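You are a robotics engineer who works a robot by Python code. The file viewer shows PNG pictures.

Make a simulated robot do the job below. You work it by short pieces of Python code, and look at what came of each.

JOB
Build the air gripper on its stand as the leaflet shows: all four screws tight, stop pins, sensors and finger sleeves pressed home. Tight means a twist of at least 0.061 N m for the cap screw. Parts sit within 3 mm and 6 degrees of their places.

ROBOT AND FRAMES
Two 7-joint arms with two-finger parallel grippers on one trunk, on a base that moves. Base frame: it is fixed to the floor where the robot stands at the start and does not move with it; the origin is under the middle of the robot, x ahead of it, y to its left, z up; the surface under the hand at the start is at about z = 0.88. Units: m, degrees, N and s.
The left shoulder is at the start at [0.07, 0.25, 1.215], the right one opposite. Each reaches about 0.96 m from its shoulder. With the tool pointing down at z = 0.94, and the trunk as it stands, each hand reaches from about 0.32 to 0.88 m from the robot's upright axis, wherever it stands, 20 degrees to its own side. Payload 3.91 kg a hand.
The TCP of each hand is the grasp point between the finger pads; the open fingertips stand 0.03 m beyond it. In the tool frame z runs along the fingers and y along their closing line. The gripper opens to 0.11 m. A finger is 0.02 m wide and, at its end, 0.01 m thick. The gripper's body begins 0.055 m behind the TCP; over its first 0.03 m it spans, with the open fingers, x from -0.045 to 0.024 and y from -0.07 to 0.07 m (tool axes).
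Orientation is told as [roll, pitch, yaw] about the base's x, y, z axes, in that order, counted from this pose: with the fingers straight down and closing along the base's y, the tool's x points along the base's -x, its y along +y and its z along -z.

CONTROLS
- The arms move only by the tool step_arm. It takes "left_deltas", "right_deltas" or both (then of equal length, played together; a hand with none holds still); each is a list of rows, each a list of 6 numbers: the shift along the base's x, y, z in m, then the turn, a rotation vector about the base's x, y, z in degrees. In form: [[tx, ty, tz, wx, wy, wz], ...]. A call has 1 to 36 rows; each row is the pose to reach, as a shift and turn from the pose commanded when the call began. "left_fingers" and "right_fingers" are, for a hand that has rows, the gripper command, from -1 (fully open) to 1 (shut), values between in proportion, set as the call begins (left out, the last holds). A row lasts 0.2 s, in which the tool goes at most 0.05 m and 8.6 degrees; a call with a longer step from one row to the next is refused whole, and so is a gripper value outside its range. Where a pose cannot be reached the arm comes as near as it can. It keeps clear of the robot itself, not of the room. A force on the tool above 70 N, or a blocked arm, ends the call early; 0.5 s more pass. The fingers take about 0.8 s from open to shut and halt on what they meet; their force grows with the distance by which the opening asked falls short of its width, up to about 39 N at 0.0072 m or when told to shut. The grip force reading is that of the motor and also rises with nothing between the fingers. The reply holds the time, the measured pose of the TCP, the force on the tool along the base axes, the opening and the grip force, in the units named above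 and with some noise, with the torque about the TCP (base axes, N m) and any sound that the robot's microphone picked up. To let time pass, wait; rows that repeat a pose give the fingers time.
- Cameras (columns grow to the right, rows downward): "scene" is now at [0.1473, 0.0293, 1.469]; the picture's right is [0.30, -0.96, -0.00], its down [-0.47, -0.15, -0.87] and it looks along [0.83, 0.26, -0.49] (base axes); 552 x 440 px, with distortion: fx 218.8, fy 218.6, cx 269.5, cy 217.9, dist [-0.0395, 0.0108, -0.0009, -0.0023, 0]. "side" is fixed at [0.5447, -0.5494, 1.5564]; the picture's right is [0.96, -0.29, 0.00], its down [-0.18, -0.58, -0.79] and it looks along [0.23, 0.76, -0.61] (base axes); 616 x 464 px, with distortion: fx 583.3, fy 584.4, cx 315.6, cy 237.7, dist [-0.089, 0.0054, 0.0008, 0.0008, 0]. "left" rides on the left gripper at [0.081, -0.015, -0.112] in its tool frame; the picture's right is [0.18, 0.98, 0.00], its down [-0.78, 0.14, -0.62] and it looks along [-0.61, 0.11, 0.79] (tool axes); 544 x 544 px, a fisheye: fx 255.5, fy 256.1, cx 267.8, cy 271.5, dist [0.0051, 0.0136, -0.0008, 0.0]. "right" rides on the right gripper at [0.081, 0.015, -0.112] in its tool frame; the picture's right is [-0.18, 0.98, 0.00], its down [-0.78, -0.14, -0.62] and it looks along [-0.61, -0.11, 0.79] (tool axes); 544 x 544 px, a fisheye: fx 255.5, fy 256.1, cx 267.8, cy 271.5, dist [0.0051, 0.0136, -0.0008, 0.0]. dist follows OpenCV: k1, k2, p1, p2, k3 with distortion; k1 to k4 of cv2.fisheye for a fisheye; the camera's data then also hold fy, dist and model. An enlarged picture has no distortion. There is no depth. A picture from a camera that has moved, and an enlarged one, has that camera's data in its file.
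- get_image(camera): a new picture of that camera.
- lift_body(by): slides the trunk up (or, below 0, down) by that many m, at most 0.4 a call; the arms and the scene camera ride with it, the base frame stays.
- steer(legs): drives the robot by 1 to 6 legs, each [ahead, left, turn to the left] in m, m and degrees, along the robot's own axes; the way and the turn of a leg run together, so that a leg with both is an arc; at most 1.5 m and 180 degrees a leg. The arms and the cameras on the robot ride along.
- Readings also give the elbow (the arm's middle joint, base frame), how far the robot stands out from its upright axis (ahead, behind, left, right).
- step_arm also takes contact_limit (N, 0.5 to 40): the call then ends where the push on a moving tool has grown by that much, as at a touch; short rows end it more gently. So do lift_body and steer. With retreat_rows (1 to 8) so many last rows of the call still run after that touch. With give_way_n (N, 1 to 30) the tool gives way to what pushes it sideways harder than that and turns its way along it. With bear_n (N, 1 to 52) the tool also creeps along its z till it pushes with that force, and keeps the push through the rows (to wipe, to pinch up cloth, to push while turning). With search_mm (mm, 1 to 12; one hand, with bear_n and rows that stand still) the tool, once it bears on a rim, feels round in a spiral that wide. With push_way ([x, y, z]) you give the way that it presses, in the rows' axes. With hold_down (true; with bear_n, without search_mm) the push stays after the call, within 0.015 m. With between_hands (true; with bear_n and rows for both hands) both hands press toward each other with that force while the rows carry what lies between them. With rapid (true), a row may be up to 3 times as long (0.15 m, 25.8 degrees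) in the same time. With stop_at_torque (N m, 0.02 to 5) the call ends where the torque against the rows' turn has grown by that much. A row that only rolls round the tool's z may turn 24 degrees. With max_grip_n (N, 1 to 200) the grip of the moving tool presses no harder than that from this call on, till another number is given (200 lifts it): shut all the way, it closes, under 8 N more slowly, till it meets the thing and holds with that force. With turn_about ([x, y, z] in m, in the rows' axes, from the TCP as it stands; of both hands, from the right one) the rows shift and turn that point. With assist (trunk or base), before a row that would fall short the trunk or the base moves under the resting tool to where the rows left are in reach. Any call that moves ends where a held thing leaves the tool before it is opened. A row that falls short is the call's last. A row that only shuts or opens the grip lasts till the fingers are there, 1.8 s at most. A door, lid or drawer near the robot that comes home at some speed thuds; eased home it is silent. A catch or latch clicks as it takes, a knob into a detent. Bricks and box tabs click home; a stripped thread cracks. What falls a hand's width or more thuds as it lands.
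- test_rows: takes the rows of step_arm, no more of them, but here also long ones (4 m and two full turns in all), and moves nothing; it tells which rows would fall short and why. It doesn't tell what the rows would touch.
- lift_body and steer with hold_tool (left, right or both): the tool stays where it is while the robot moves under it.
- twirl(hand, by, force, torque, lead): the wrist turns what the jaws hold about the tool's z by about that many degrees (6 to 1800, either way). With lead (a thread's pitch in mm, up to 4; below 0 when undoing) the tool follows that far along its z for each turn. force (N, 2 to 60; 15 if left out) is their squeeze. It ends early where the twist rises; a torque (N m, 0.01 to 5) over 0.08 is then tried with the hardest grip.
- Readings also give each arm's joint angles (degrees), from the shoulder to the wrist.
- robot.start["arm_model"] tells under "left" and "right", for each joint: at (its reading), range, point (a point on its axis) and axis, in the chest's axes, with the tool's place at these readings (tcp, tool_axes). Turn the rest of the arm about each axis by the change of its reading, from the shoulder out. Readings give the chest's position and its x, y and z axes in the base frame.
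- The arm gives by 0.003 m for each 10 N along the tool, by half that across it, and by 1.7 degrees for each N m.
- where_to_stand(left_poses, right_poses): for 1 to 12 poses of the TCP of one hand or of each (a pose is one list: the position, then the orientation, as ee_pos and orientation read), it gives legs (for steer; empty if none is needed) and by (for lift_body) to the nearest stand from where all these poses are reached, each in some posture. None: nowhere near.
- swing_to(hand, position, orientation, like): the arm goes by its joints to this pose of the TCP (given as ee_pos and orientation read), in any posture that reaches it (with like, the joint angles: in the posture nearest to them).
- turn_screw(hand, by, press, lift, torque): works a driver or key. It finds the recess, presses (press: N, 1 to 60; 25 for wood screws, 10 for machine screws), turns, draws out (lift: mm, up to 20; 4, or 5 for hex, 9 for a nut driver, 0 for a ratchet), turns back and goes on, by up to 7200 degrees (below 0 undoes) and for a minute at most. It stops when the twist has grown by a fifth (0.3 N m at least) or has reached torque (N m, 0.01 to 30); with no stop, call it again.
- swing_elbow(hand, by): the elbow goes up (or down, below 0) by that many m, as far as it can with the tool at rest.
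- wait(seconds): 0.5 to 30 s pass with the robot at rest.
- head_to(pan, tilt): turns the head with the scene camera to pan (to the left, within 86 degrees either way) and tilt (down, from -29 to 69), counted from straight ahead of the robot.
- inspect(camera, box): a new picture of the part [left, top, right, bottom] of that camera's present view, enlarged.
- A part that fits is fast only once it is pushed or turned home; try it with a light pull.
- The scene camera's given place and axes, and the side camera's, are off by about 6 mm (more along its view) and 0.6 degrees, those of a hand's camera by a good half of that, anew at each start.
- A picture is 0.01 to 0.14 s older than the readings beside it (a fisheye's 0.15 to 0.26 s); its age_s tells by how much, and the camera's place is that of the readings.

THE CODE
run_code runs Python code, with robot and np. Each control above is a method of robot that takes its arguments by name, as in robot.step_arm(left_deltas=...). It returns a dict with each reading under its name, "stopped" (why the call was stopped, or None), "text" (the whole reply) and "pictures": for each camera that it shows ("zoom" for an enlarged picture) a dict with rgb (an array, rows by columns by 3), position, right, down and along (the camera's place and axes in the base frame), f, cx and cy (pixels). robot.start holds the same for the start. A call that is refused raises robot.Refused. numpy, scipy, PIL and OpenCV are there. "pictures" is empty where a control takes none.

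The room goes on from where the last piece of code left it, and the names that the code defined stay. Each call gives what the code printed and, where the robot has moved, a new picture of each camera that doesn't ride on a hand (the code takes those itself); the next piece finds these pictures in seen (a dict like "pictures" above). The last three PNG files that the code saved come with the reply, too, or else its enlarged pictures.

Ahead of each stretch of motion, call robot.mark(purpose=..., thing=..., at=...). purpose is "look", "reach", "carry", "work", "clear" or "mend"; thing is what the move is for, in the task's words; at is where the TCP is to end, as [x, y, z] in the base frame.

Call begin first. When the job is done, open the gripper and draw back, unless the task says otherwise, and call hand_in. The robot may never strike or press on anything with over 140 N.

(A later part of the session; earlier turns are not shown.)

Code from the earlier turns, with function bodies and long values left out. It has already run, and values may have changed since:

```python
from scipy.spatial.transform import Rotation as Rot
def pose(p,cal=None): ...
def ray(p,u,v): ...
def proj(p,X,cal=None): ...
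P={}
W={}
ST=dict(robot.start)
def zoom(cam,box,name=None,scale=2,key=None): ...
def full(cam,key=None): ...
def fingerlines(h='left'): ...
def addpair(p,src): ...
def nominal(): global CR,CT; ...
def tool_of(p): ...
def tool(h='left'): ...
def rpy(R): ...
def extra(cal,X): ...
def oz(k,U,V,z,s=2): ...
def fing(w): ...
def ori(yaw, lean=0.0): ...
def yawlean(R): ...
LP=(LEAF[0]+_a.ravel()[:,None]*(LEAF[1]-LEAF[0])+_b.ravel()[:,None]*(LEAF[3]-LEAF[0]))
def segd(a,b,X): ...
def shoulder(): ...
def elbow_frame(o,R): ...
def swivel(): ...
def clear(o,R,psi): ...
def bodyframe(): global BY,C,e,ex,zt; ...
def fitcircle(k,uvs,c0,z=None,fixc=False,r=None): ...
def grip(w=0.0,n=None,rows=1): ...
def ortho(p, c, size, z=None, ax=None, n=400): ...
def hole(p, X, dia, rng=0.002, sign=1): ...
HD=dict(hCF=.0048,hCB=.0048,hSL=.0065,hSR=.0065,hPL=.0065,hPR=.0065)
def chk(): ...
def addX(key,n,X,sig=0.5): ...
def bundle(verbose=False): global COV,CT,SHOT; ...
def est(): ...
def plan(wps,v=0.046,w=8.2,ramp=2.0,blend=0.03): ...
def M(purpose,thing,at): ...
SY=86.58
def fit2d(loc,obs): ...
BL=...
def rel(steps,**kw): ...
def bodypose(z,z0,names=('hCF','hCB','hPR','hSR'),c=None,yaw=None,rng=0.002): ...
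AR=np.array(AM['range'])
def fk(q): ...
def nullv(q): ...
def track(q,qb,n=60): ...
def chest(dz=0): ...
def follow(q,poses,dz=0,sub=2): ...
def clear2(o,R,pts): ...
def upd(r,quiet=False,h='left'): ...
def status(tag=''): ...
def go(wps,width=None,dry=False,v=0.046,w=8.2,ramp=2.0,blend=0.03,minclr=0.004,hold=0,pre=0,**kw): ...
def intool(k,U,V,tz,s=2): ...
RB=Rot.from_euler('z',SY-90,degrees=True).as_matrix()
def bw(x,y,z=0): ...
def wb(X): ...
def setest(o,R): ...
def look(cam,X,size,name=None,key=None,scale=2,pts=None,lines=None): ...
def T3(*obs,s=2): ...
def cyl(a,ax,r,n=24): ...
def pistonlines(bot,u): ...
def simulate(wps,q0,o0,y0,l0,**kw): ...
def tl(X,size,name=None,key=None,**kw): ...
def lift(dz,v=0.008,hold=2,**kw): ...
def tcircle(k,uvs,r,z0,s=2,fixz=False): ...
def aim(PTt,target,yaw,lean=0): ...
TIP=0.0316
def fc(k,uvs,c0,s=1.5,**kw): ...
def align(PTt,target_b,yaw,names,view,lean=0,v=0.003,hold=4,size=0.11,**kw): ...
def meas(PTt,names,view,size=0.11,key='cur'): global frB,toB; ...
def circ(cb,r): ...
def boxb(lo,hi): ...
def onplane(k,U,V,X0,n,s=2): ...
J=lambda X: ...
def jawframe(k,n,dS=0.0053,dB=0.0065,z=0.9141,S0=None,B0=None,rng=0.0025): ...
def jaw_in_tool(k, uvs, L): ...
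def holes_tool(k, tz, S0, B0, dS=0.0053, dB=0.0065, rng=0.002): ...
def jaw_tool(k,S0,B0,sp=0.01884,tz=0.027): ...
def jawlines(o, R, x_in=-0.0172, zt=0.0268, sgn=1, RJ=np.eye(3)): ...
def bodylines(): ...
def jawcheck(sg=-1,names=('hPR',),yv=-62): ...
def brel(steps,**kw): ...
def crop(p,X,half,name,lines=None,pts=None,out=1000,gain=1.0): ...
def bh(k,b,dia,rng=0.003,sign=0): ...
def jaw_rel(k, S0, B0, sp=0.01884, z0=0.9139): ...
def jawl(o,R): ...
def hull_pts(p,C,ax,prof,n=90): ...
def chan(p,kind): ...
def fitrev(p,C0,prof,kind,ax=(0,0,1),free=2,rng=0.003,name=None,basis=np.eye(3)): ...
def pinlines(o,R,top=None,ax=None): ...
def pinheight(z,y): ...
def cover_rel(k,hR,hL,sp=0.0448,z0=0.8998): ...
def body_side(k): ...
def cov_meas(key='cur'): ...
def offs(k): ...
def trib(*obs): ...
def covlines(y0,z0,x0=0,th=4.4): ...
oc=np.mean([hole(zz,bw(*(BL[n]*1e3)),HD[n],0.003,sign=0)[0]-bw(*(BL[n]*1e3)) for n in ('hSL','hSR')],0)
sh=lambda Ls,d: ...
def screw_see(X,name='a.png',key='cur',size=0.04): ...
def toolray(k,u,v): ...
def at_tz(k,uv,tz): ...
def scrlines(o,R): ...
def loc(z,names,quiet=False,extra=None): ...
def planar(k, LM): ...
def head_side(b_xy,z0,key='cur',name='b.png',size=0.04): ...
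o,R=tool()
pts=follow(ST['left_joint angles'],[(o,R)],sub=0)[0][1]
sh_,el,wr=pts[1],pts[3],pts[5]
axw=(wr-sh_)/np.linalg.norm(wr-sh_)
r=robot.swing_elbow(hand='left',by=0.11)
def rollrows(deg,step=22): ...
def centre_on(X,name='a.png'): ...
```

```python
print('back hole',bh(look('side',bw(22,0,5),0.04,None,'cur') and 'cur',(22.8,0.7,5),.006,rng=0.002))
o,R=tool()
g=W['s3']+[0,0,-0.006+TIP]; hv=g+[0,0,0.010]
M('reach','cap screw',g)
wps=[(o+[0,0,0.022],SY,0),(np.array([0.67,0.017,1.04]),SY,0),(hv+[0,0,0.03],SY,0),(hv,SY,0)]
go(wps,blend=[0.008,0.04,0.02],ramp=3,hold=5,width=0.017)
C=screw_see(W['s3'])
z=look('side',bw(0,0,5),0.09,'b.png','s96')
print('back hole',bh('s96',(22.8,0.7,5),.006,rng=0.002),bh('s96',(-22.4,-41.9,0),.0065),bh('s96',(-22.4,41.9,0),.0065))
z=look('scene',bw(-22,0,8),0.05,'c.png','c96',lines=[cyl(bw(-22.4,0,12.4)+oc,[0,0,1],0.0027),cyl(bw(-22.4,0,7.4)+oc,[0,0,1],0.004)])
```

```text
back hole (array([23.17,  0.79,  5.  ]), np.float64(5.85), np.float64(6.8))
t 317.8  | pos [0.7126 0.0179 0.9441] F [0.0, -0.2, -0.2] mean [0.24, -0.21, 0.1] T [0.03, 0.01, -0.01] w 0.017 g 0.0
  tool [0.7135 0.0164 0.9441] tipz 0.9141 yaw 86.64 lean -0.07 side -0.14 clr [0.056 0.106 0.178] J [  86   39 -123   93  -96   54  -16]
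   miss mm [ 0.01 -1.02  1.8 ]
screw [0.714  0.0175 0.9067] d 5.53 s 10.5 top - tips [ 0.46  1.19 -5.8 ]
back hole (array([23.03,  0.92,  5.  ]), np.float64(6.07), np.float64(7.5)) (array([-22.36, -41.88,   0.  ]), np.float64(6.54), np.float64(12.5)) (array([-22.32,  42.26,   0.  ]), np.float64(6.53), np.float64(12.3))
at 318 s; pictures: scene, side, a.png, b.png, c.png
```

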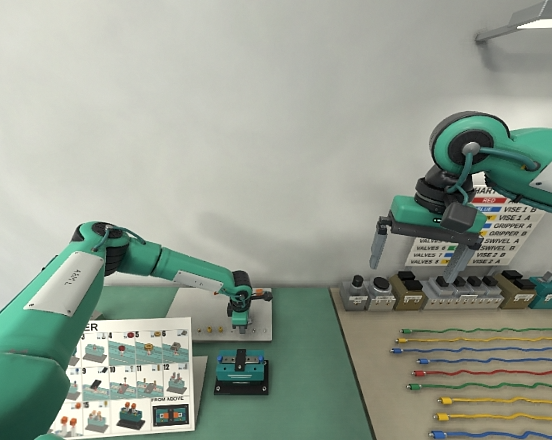

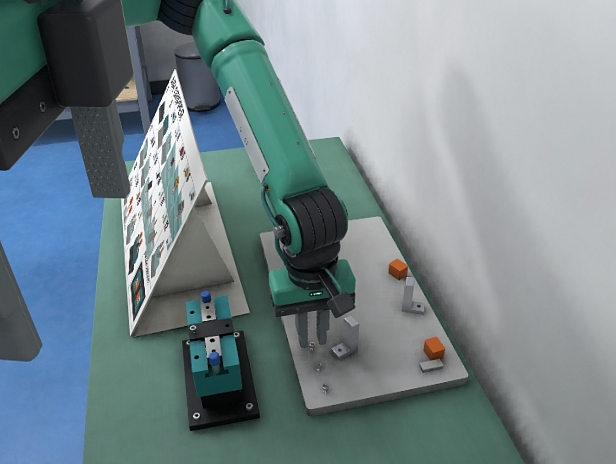

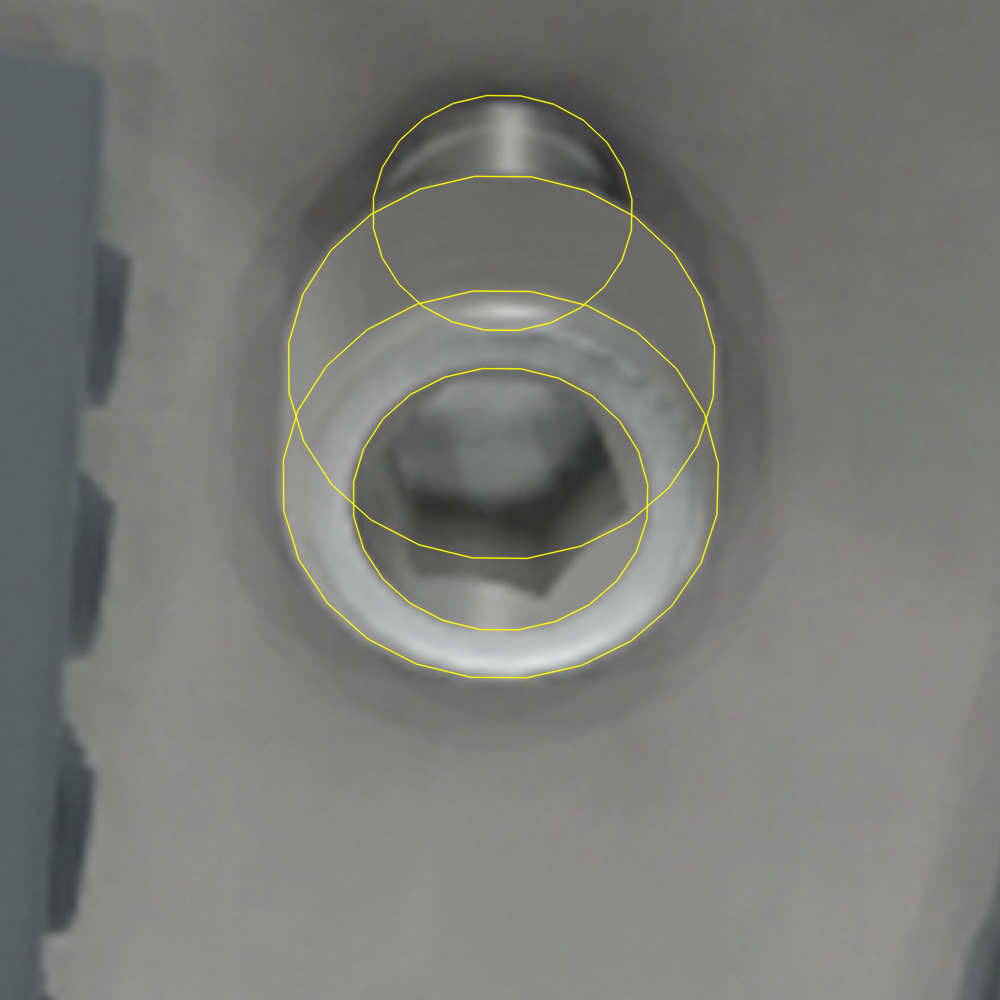

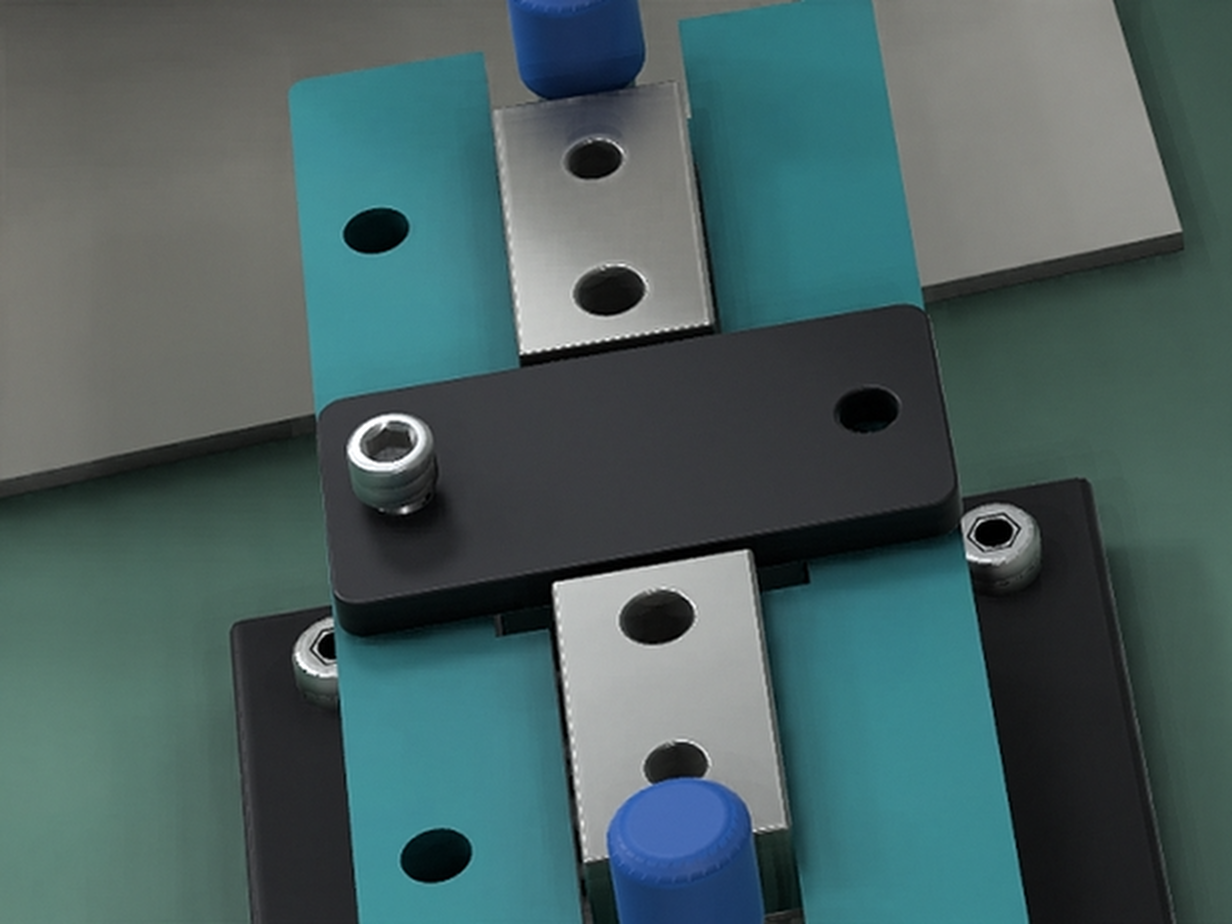

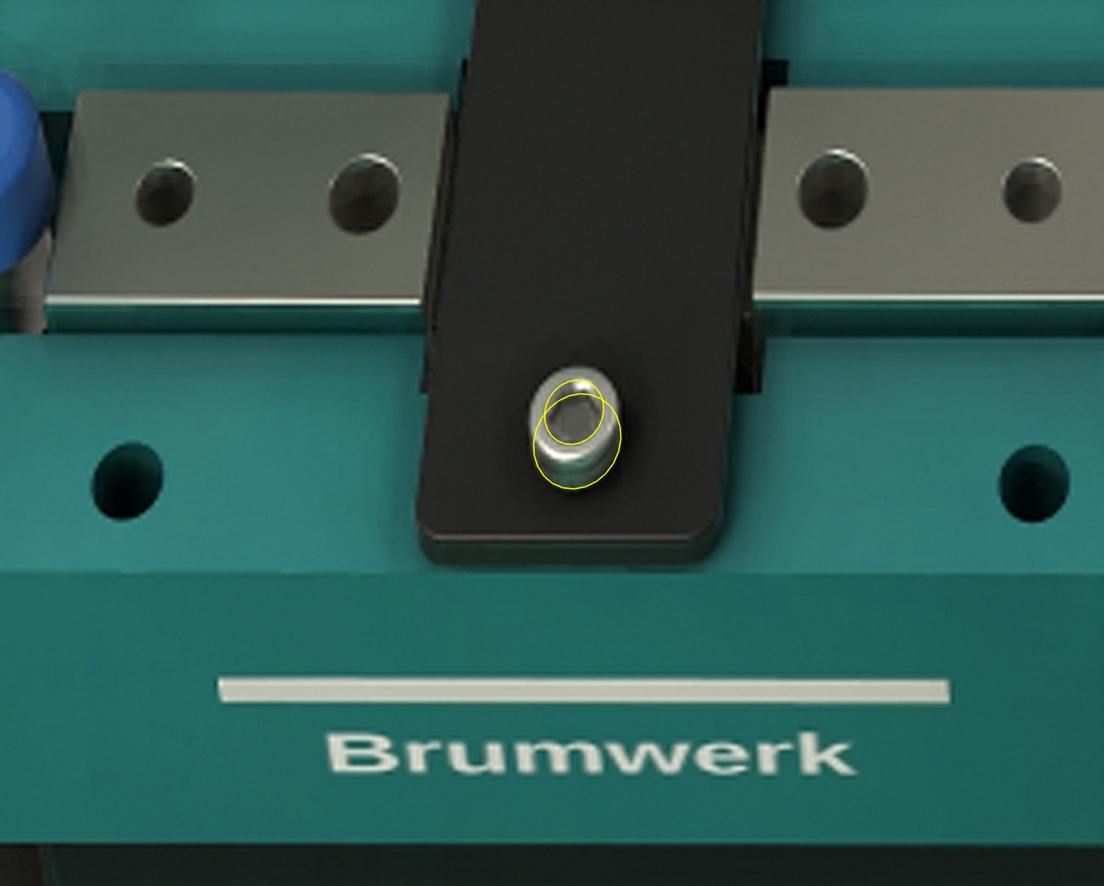

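```python
def shift_z(C,z,cam=None):
    c=pose(P['cur'])[0] if cam is None else cam; return c+(C-c)*(z-c[2])/(C[2]-c[2])
def pick_screw(C,depth=0.006,off=(0,0),yaw=None):
    yaw=SY if yaw is None else yaw
    g=C+[off[0],off[1],-depth+TIP]; M('reach','cap screw',g)
    go([(g,yaw,0)],v=0.006,hold=4)
    return screw_see(C,'a.png')
camp=tool()[0]+tool()[1]@np.array([0.081,-0.015,-0.112])
C=pick_screw(shift_z(C,0.9062,camp))
```

```text
t 319.7  | pos [0.7135 0.0187 0.9309] F [-0.3, 0.1, -0.4] mean [-0.11, -0.21, 0.28] T [0.0, -0.03, 0.02] w 0.017 g 0.0
  tool [0.7123 0.0183 0.9295] tipz 0.8995 yaw 86.74 lean -0.05 side -0.14 clr [0.048 0.103 0.179] J [  85   38 -123   92  -96   53  -16]
   miss mm [-1.74  0.5  -2.29]
screw [0.7126 0.0175 0.9062] d 5.49 s 10.9 top - tips [ 0.32 -0.75  8.29]
at 320 s; pictures: scene, side, a.png
```

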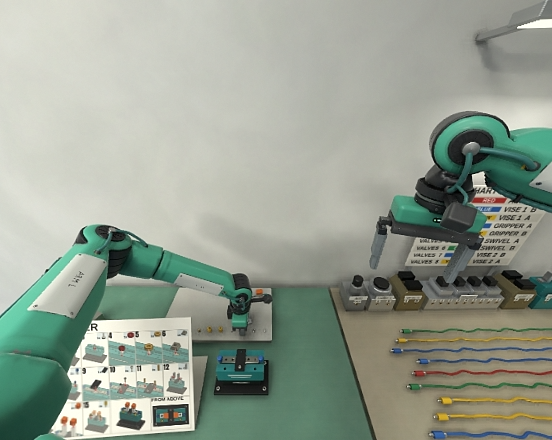

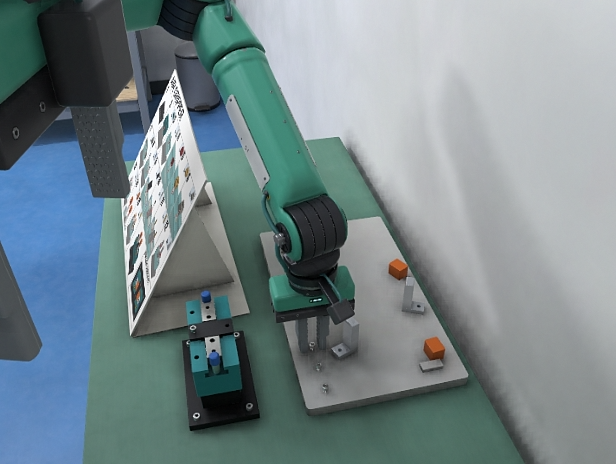

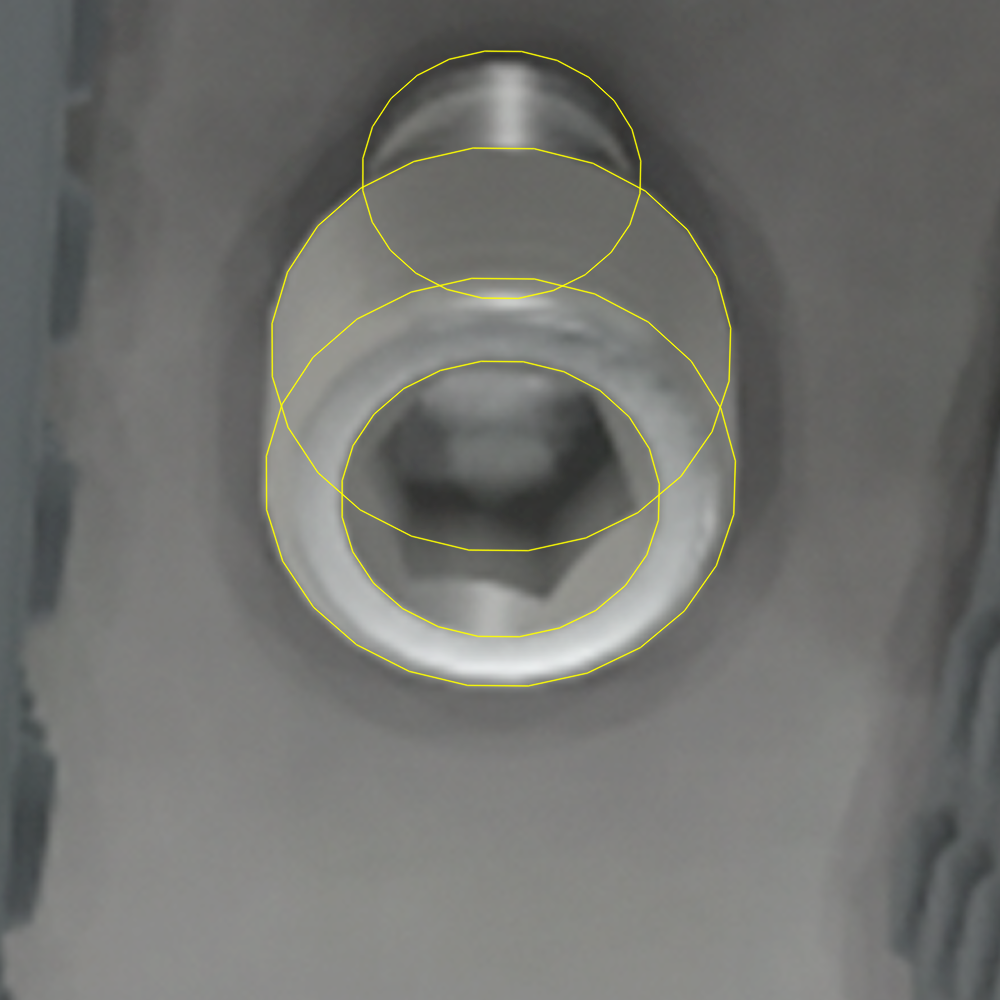

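```python
rel([[0.0003,-0.0001,0.0013]]*2)
rel([[0,0,0]]*2,left_fingers=1,max_grip_n=15)
o,R=tool()
PT=np.array([0,0.0002,0.046]); ST_TOP=np.array([0,0,0.026])
tg=aim(PT,bw(22.8,0.6,9.5),SY)
M('carry','cap screw',tg)
lift(0.016,v=0.006,hold=0,contact_limit=8)
wps=[(np.array([0.705,0.017,1.015]),SY,0),(np.array([0.655,0.015,1.046]),SY,0),(tg+[0.012,0,0.009],SY,0),(tg,SY,0)]
go(wps,v=0.02,ramp=3,blend=[0.03,0.03,0.008],hold=5)
z=look('left',bw(5,-3,0),0.13,'a.png','l97',pts={n:bw(*(BL[n]*1e3)) for n in BL},lines=scrlines(*tool()))
o,R=tool()
z=tl([0,0,0.035],0.04,None,'l97b'); f=crop(z,o+R@np.array([0,0,0.032]),170,'c.png',gain=1.3,lines=scrlines(o,R))
z=look('side',bw(22,0,14),0.05,'b.png','s97',lines=scrlines(*tool()))
```

```text
t 320.2  | pos [0.7147 0.0185 0.9321] F [-1.1, 0.5, 0.5] mean None T [-0.03, 0.06, 0.01] w 0.017 g 0.0
  tool [0.7141 0.018  0.9314] tipz 0.9014 yaw 86.71 lean 0.05 side -0.20 clr [0.051 0.105 0.178] J [  85   38 -123   92  -96   54  -16]
t 321.4  | pos [0.7151 0.0188 0.9324] F [-0.3, 0.2, 0.5] mean [-0.36, -0.03, 0.0] T [0.02, 0.01, -0.02] w 0.0076 g 16.5
  tool [0.7149 0.0187 0.9325] tipz 0.9025 yaw 86.77 lean -0.01 side 0.10 clr [0.052 0.106 0.176] J [  85   38 -123   91  -96   54  -17]
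t 322.8  | pos [0.7131 0.0183 0.9485] F [-0.5, 0.3, 0.0] mean None T [-0.01, 0.02, -0.01] w 0.0076 g 17.1
  tool [0.7129 0.0169 0.949 ] tipz 0.9190 yaw 86.70 lean -0.07 side 0.11 clr [0.059 0.106 0.178] J [  88   39 -124   93  -95   54  -16]
t 326.4  | pos [0.59   0.0146 1.0356] F [-0.6, -0.3, 1.0] mean [0.02, -0.19, -0.33] T [0.01, -0.01, 0.0] w 0.0076 g 16.8
  tool [0.5919 0.0137 1.0346] tipz 1.0046 yaw 86.84 lean 0.02 side 0.08 clr [0.079 0.073 0.299] J [  96   44 -124  120 -102   62    4]
   miss mm [-0.38 -0.73 -0.33]
at 326 s; pictures: scene, side, a.png, c.png, b.png
```

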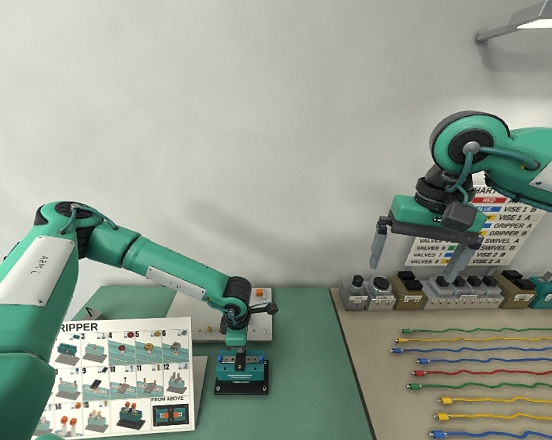

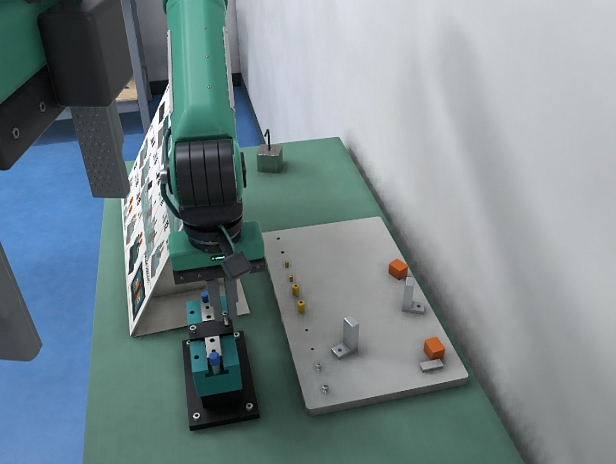

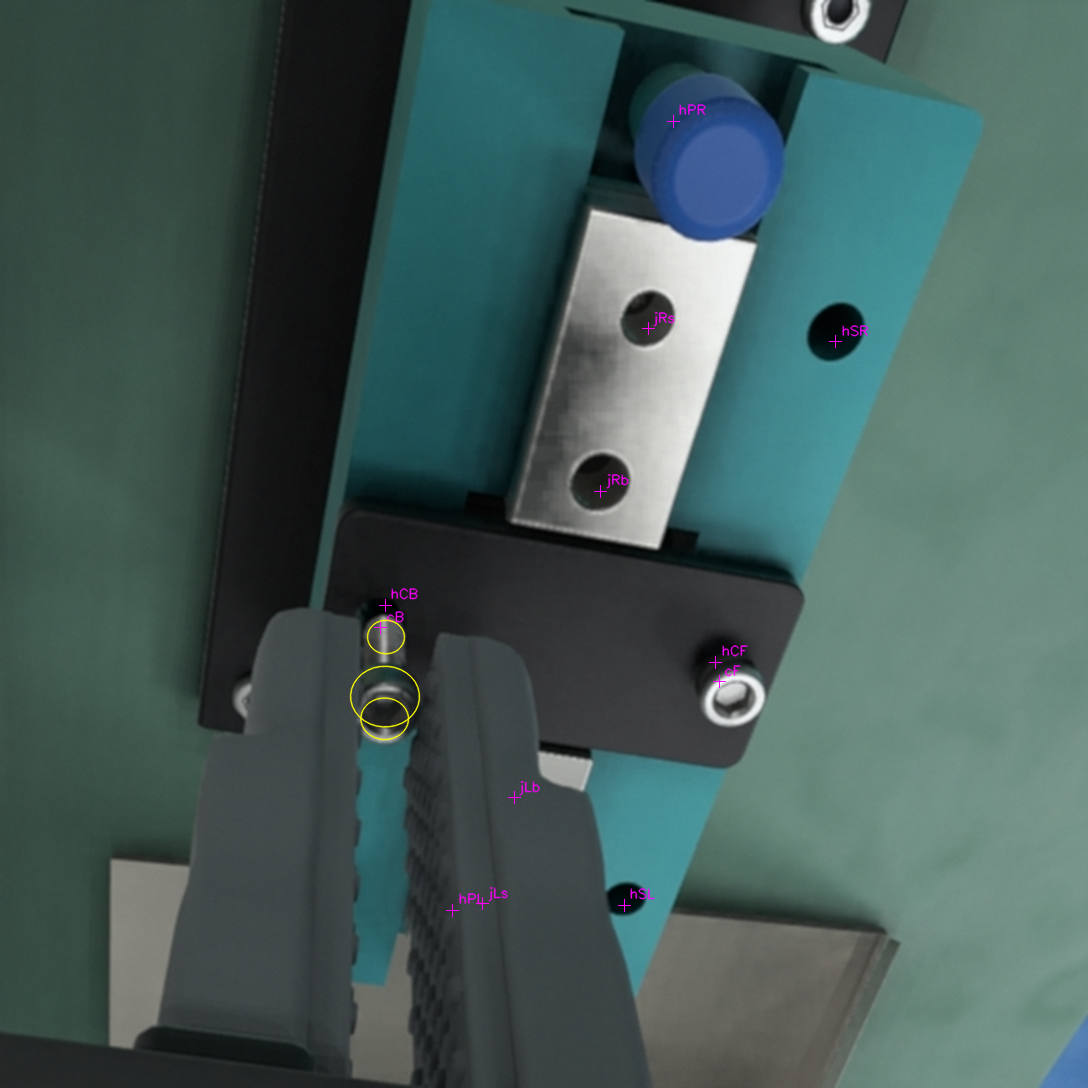

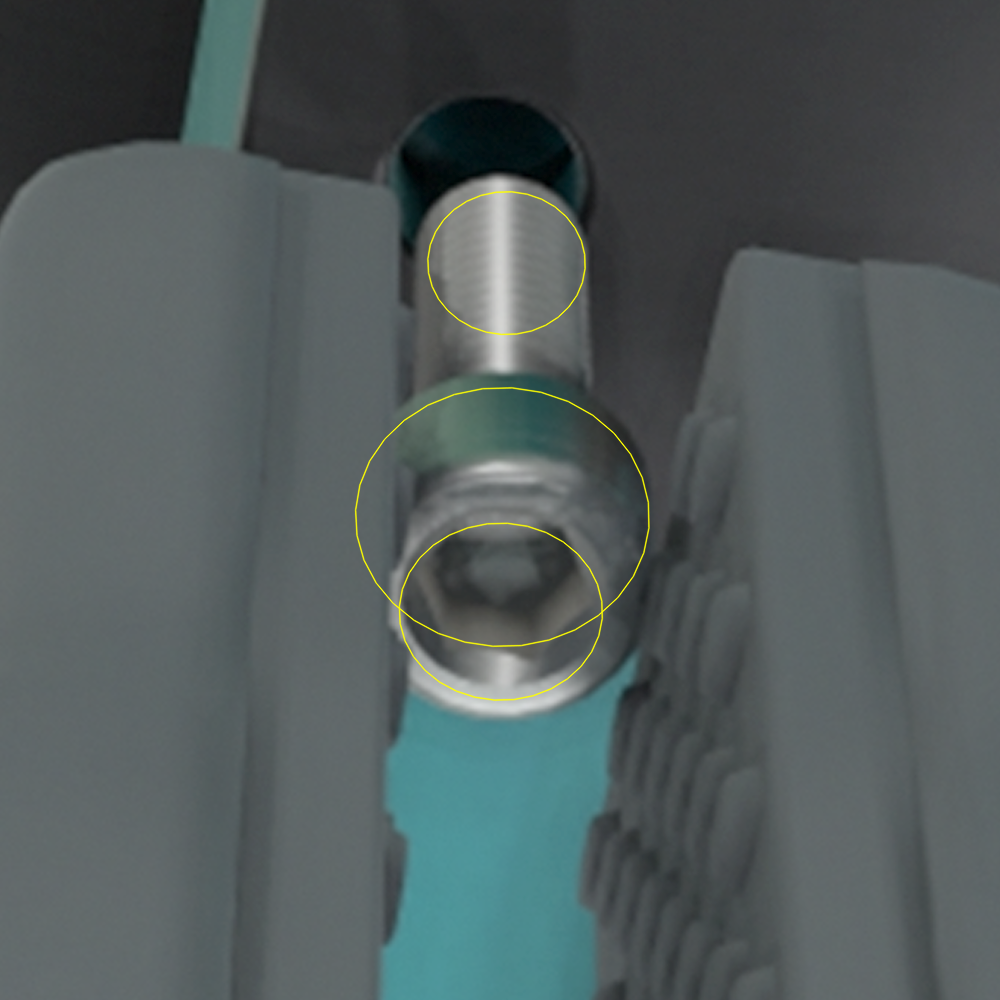

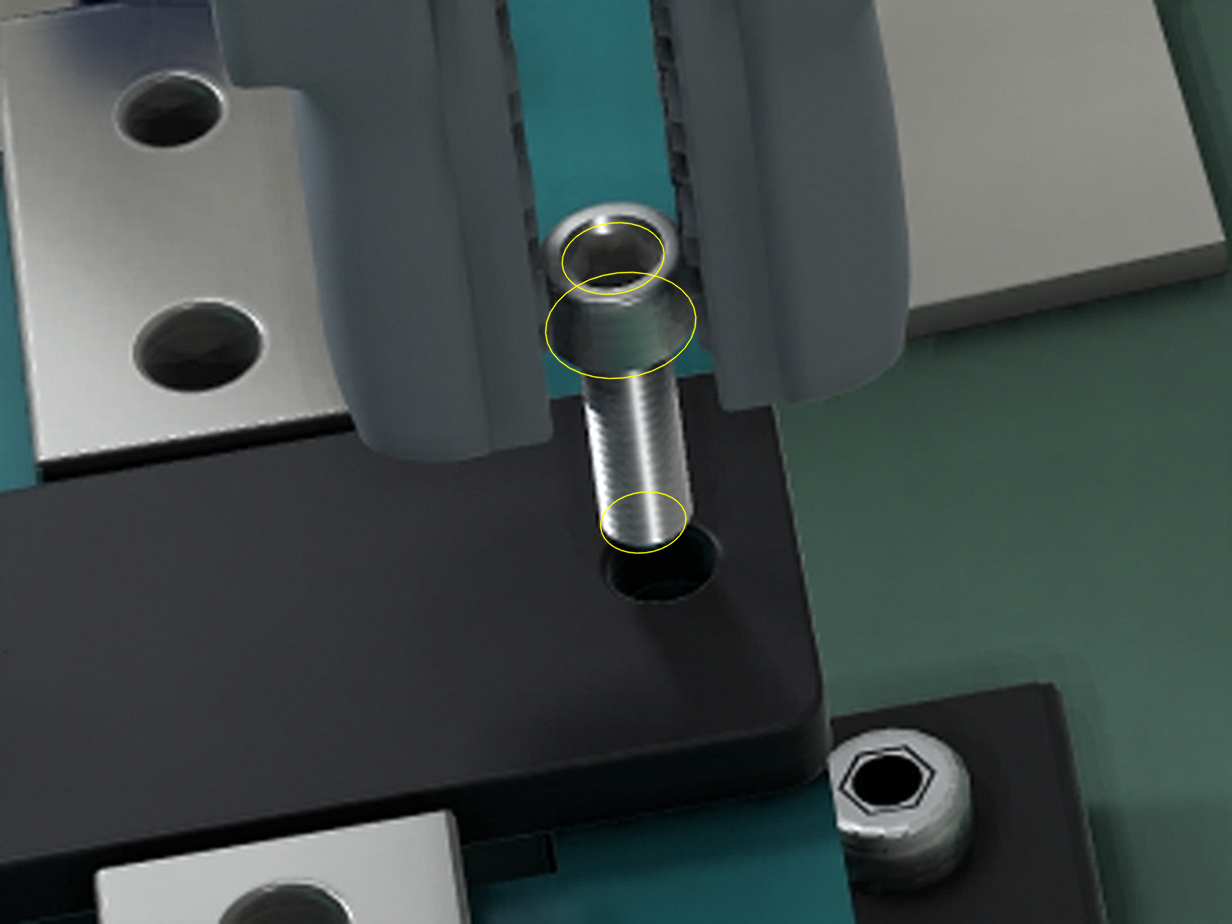

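```python
PT=np.array([0.0003,0.0,0.0464]); ST_TOP=np.array([0.0003,-0.0001,0.0264])
BL['sF']=np.array([-22.3,0,12.4])*1e-3; HD['sF']=0.0055
NB=('hSR','jRs','jRb','sF','hSL')
b=meas(PT,NB,(5,-3,0),size=0.13)
M('carry','cap screw',aim(PT,bw(22.7,0.5,6.2),SY))
b=align(PT,(22.7,0.5,6.3),SY,NB,(5,-3,0),v=0.003,hold=5,size=0.13)
z=look('side',bw(22,0,10),0.04,'b.png','s98',lines=scrlines(*est()))
o,R=tool()
z=tl([0,0,0.04],0.04,None,'l98'); f=crop(z,o+R@np.array([0,0,0.04]),140,'c.png',gain=1.5,lines=scrlines(o,R))
```

```text
loc: n 5 seen off [ 0.09 -0.88 -0.43  0.14] res 0.12 | tips in body [22.48  0.67 24.  ] yaw 86.69 lean 0.02
   PART at [22.46  0.38  9.2 ]
t 328.1  | pos [0.5908 0.0146 1.0326] F [-0.2, -0.7, -0.7] mean [0.31, 0.06, -0.03] T [0.01, 0.03, 0.01] w 0.0076 g 17.0
  tool [0.5903 0.0138 1.0318] tipz 1.0018 yaw 86.25 lean -0.09 side 0.09 clr [0.077 0.072 0.301] J [  96   44 -124  119 -102   61    4]
   miss mm [-1.69 -0.75 -0.28]
loc: n 5 seen off [-1.2  -0.43 -0.11  0.05] res 0.07 | tips in body [22.19  0.38 20.93] yaw 86.20 lean -0.09
   PART at [22.16  0.06  6.13]
at 328 s; pictures: scene, side, b.png, c.png
```

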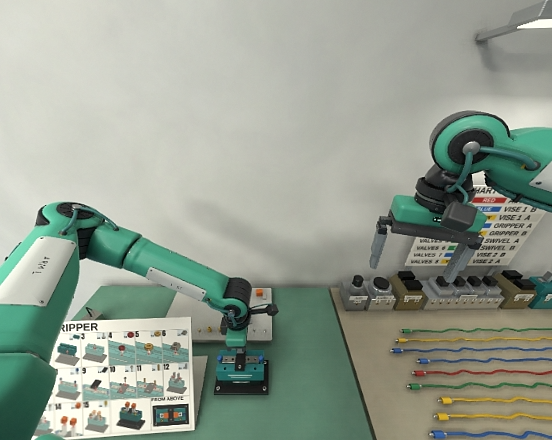

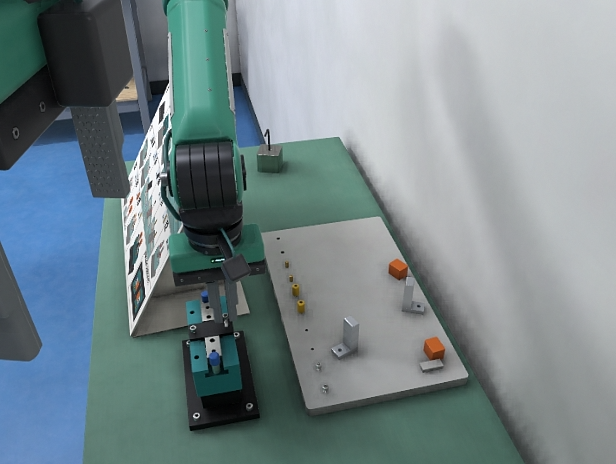

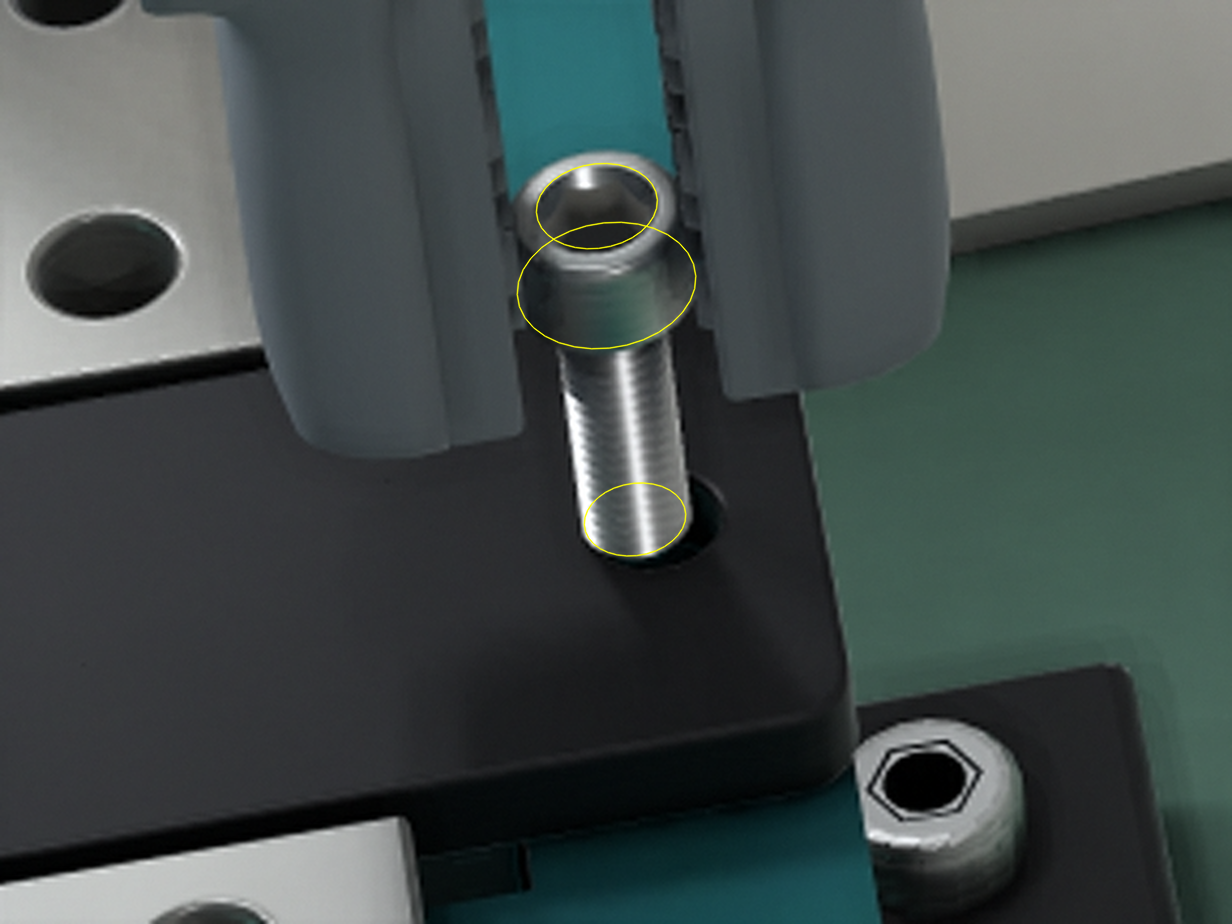

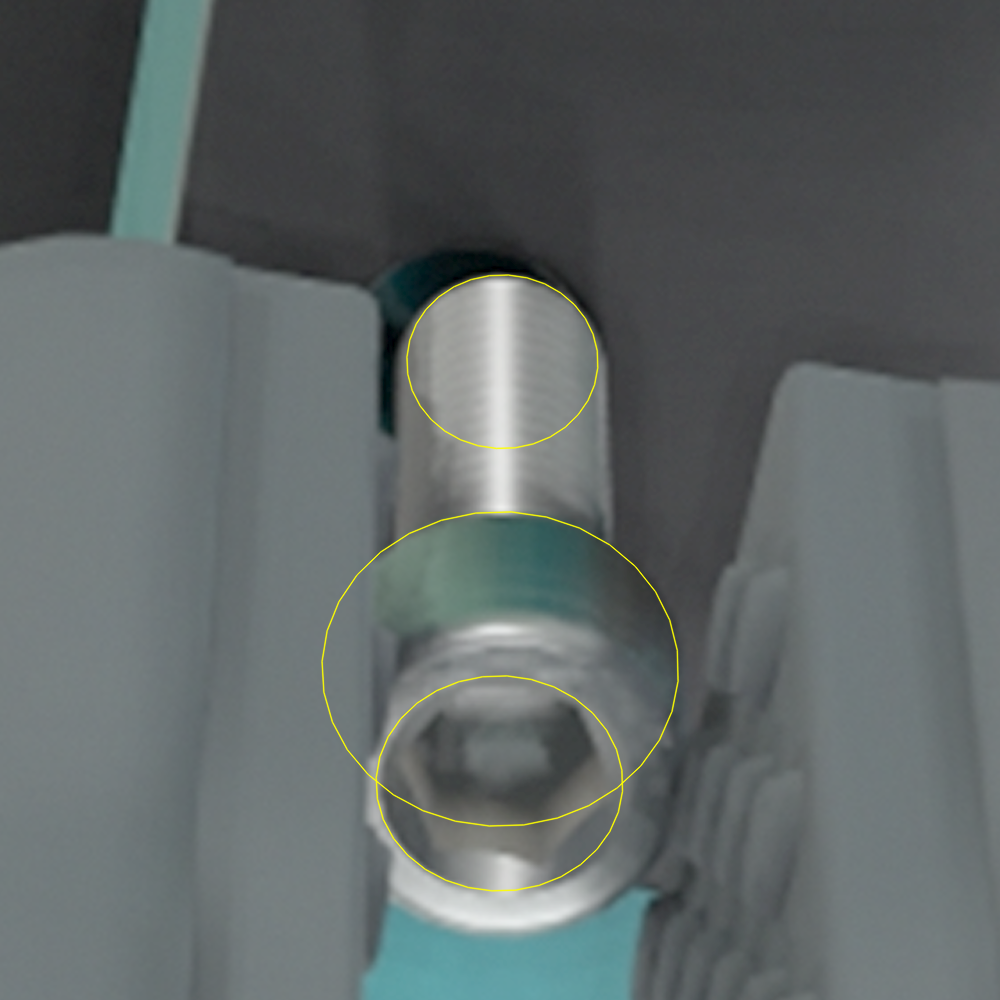

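```python
M('carry','cap screw',aim(PT,bw(22.4,0,-6.8),SY))
r=brel([[0.5,0.5,-0.1],[0.6,0.6,-0.6],[0.6,0.6,-1.8],[0.6,0.6,-3.2],[0.3,0.1,-4.5],[0.25,0,-5.8],[0.25,0,-7.2],[0.25,0,-8.7],[0.25,0,-10.2],[0.25,0,-11.7],[0.25,0,-13],[0.25,0,-14],[0.25,0,-14.5]],contact_limit=4)
upd(robot.wait(seconds=0.5))
b=meas(PT,NB,(5,-3,0),size=0.13)
h=head_side((22.4,0.15),b[2]+20)
```

```text
t 330.1 STOP stopped in row 7 (left hand): the force on the tool changed by as much as was asked; the commanded pose now li | pos [0.5925 0.0141 1.028 ] F [0.4, -0.2, 0.1] mean None T [0.04, 0.01, 0.0] w 0.0076 g 17.0
  tool [0.5929 0.0136 1.0293] tipz 0.9993 yaw 86.17 lean -0.04 side 0.16 clr [0.075 0.072 0.298] J [  96   44 -124  119 -102   61    4]
t 330.6  | pos [0.5924 0.0141 1.028 ] F [-0.3, -0.2, 0.3] mean [0.31, 0.09, -0.02] T [0.01, -0.05, 0.02] w 0.0076 g 17.6
loc: n 5 seen off [ 0.65 -0.6   1.78 -0.07] res 0.08 | tips in body [22.88  0.48 16.63] yaw 86.24 lean -0.05
   PART at [22.83  0.16  1.83]
head top (side) [23.    0.15 21.76] d 5.59 s 12.1
at 331 s; pictures: scene, side, b.png
```

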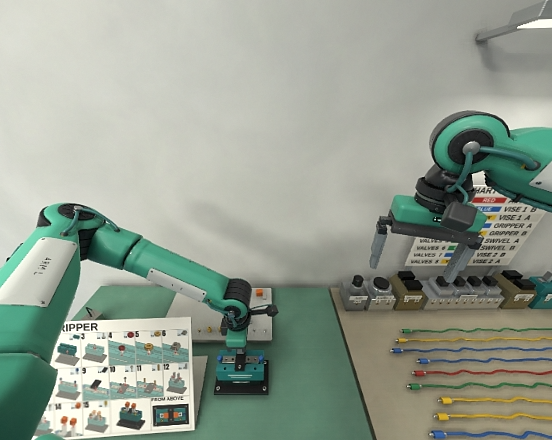

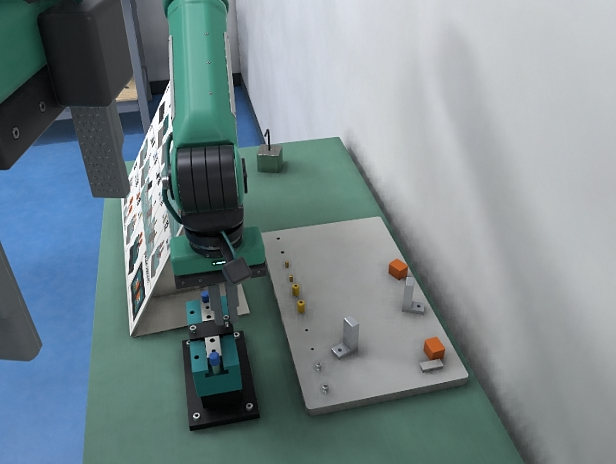

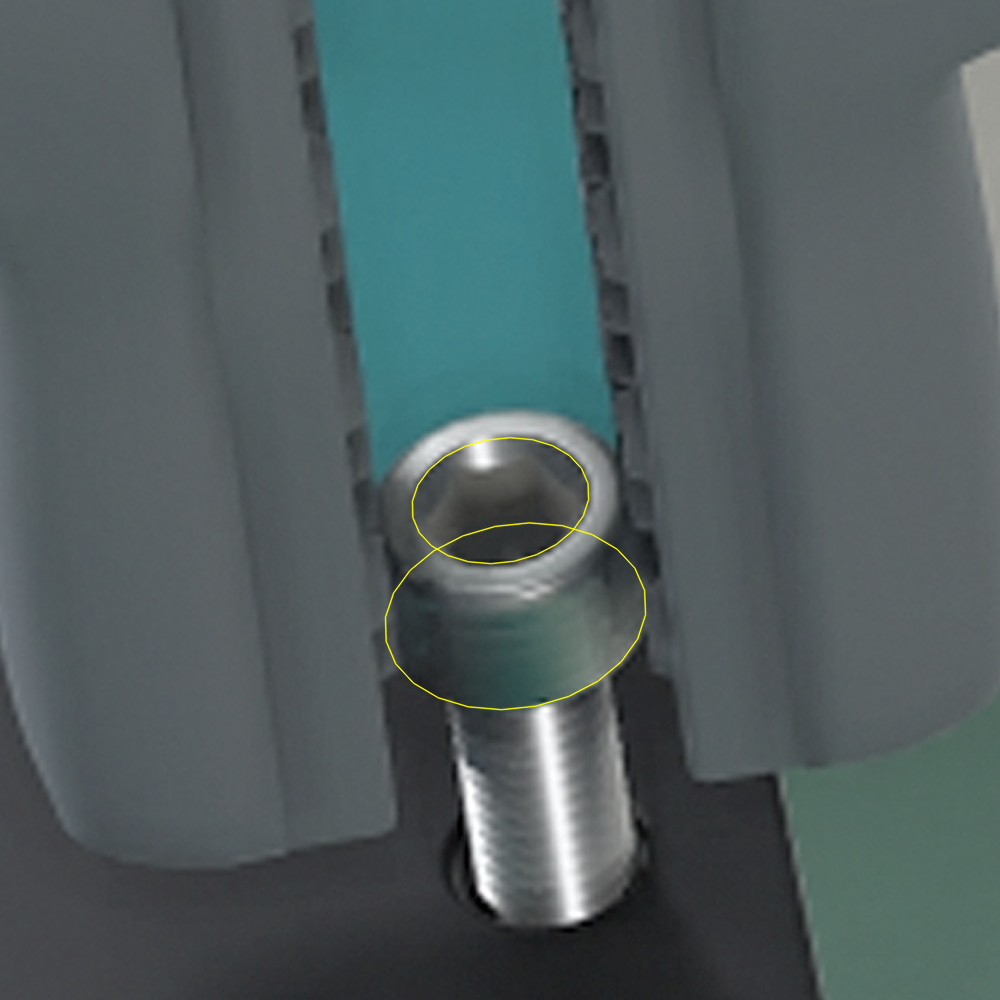

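```python
r=brel([[-0.35,-0.1,0],[-0.55,-0.15,0]]+[[-0.55,-0.15,0]]*10,bear_n=3)
b=meas(PT,NB,(5,-3,0),size=0.13)
h=head_side((22.4,0.15),b[2]+20)
```

```text
t 333.1  | pos [0.5911 0.0132 1.0276] F [0.4, -0.2, 2.9] mean [0.05, -0.08, 3.24] T [0.0, 0.02, 0.01] w 0.0076 g 17.2
  tool [0.5905 0.0135 1.0272] tipz 0.9972 yaw 86.22 lean 0.03 side 0.13 clr [0.073 0.073 0.3  ] J [  95   44 -124  119 -102   61    4]
  skip hSL 5.69 9.4
loc: n 4 seen off [-0.73 -0.61 -0.32  0.02] res 0.05 | tips in body [21.88  0.26 16.51] yaw 86.20 lean 0.03
   PART at [21.84 -0.03  1.71]
head top (side) [21.9   0.15 21.34] d 5.61 s 11.1
at 333 s; pictures: scene, side, b.png
```

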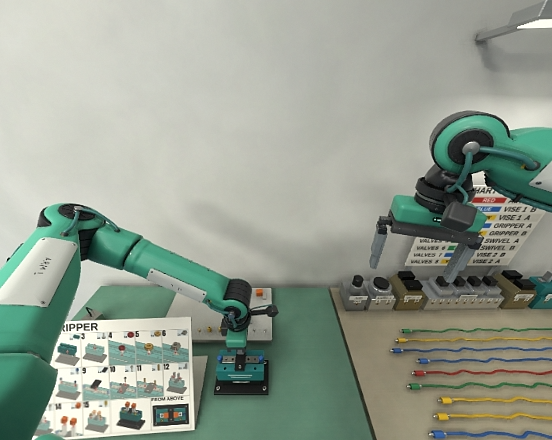

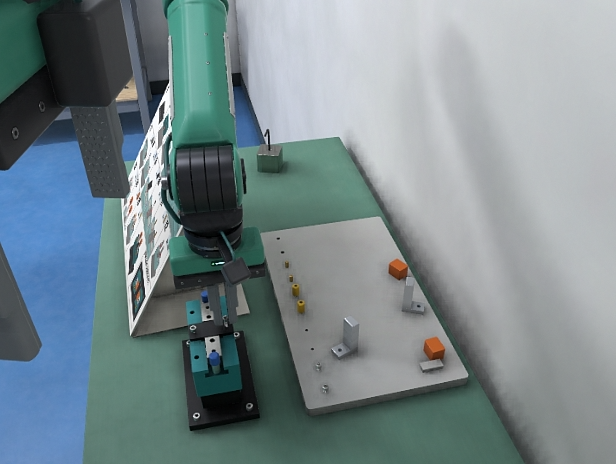

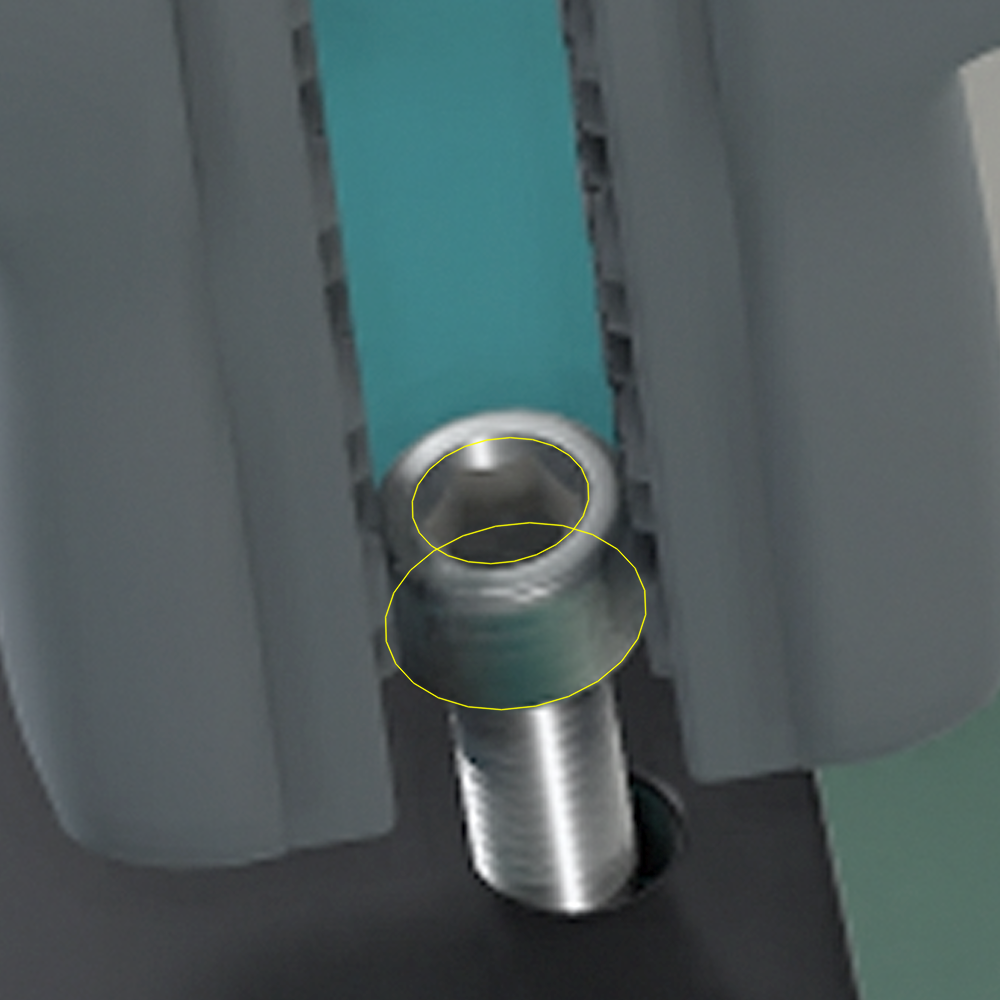

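```python
r=brel([[0.3,-0.4,0],[0.5,-0.65,0]]+[[0.5,-0.65,0]]*9,bear_n=3)
b=meas(PT,NB,(5,-3,0),size=0.13)
h=head_side((22.4,0.15),b[2]+19)
```

```text
t 335.5  | pos [0.5911 0.0129 1.0276] F [0.5, 0.3, 1.9] mean [-0.09, 0.26, 2.78] T [0.05, 0.04, 0.0] w 0.0076 g 16.6
  tool [0.5905 0.0132 1.0272] tipz 0.9972 yaw 86.22 lean 0.02 side 0.13 clr [0.073 0.073 0.3  ] J [  95   44 -124  119 -102   61    4]
  skip hSL 5.58 9.9
loc: n 4 seen off [-0.71 -0.61 -0.29  0.02] res 0.05 | tips in body [21.89 -0.06 16.48] yaw 86.20 lean 0.02
   PART at [21.86 -0.36  1.68]
head top (side) [21.94  0.15 20.97] d 5.62 s 10.8
at 336 s; pictures: scene, side, b.png
```

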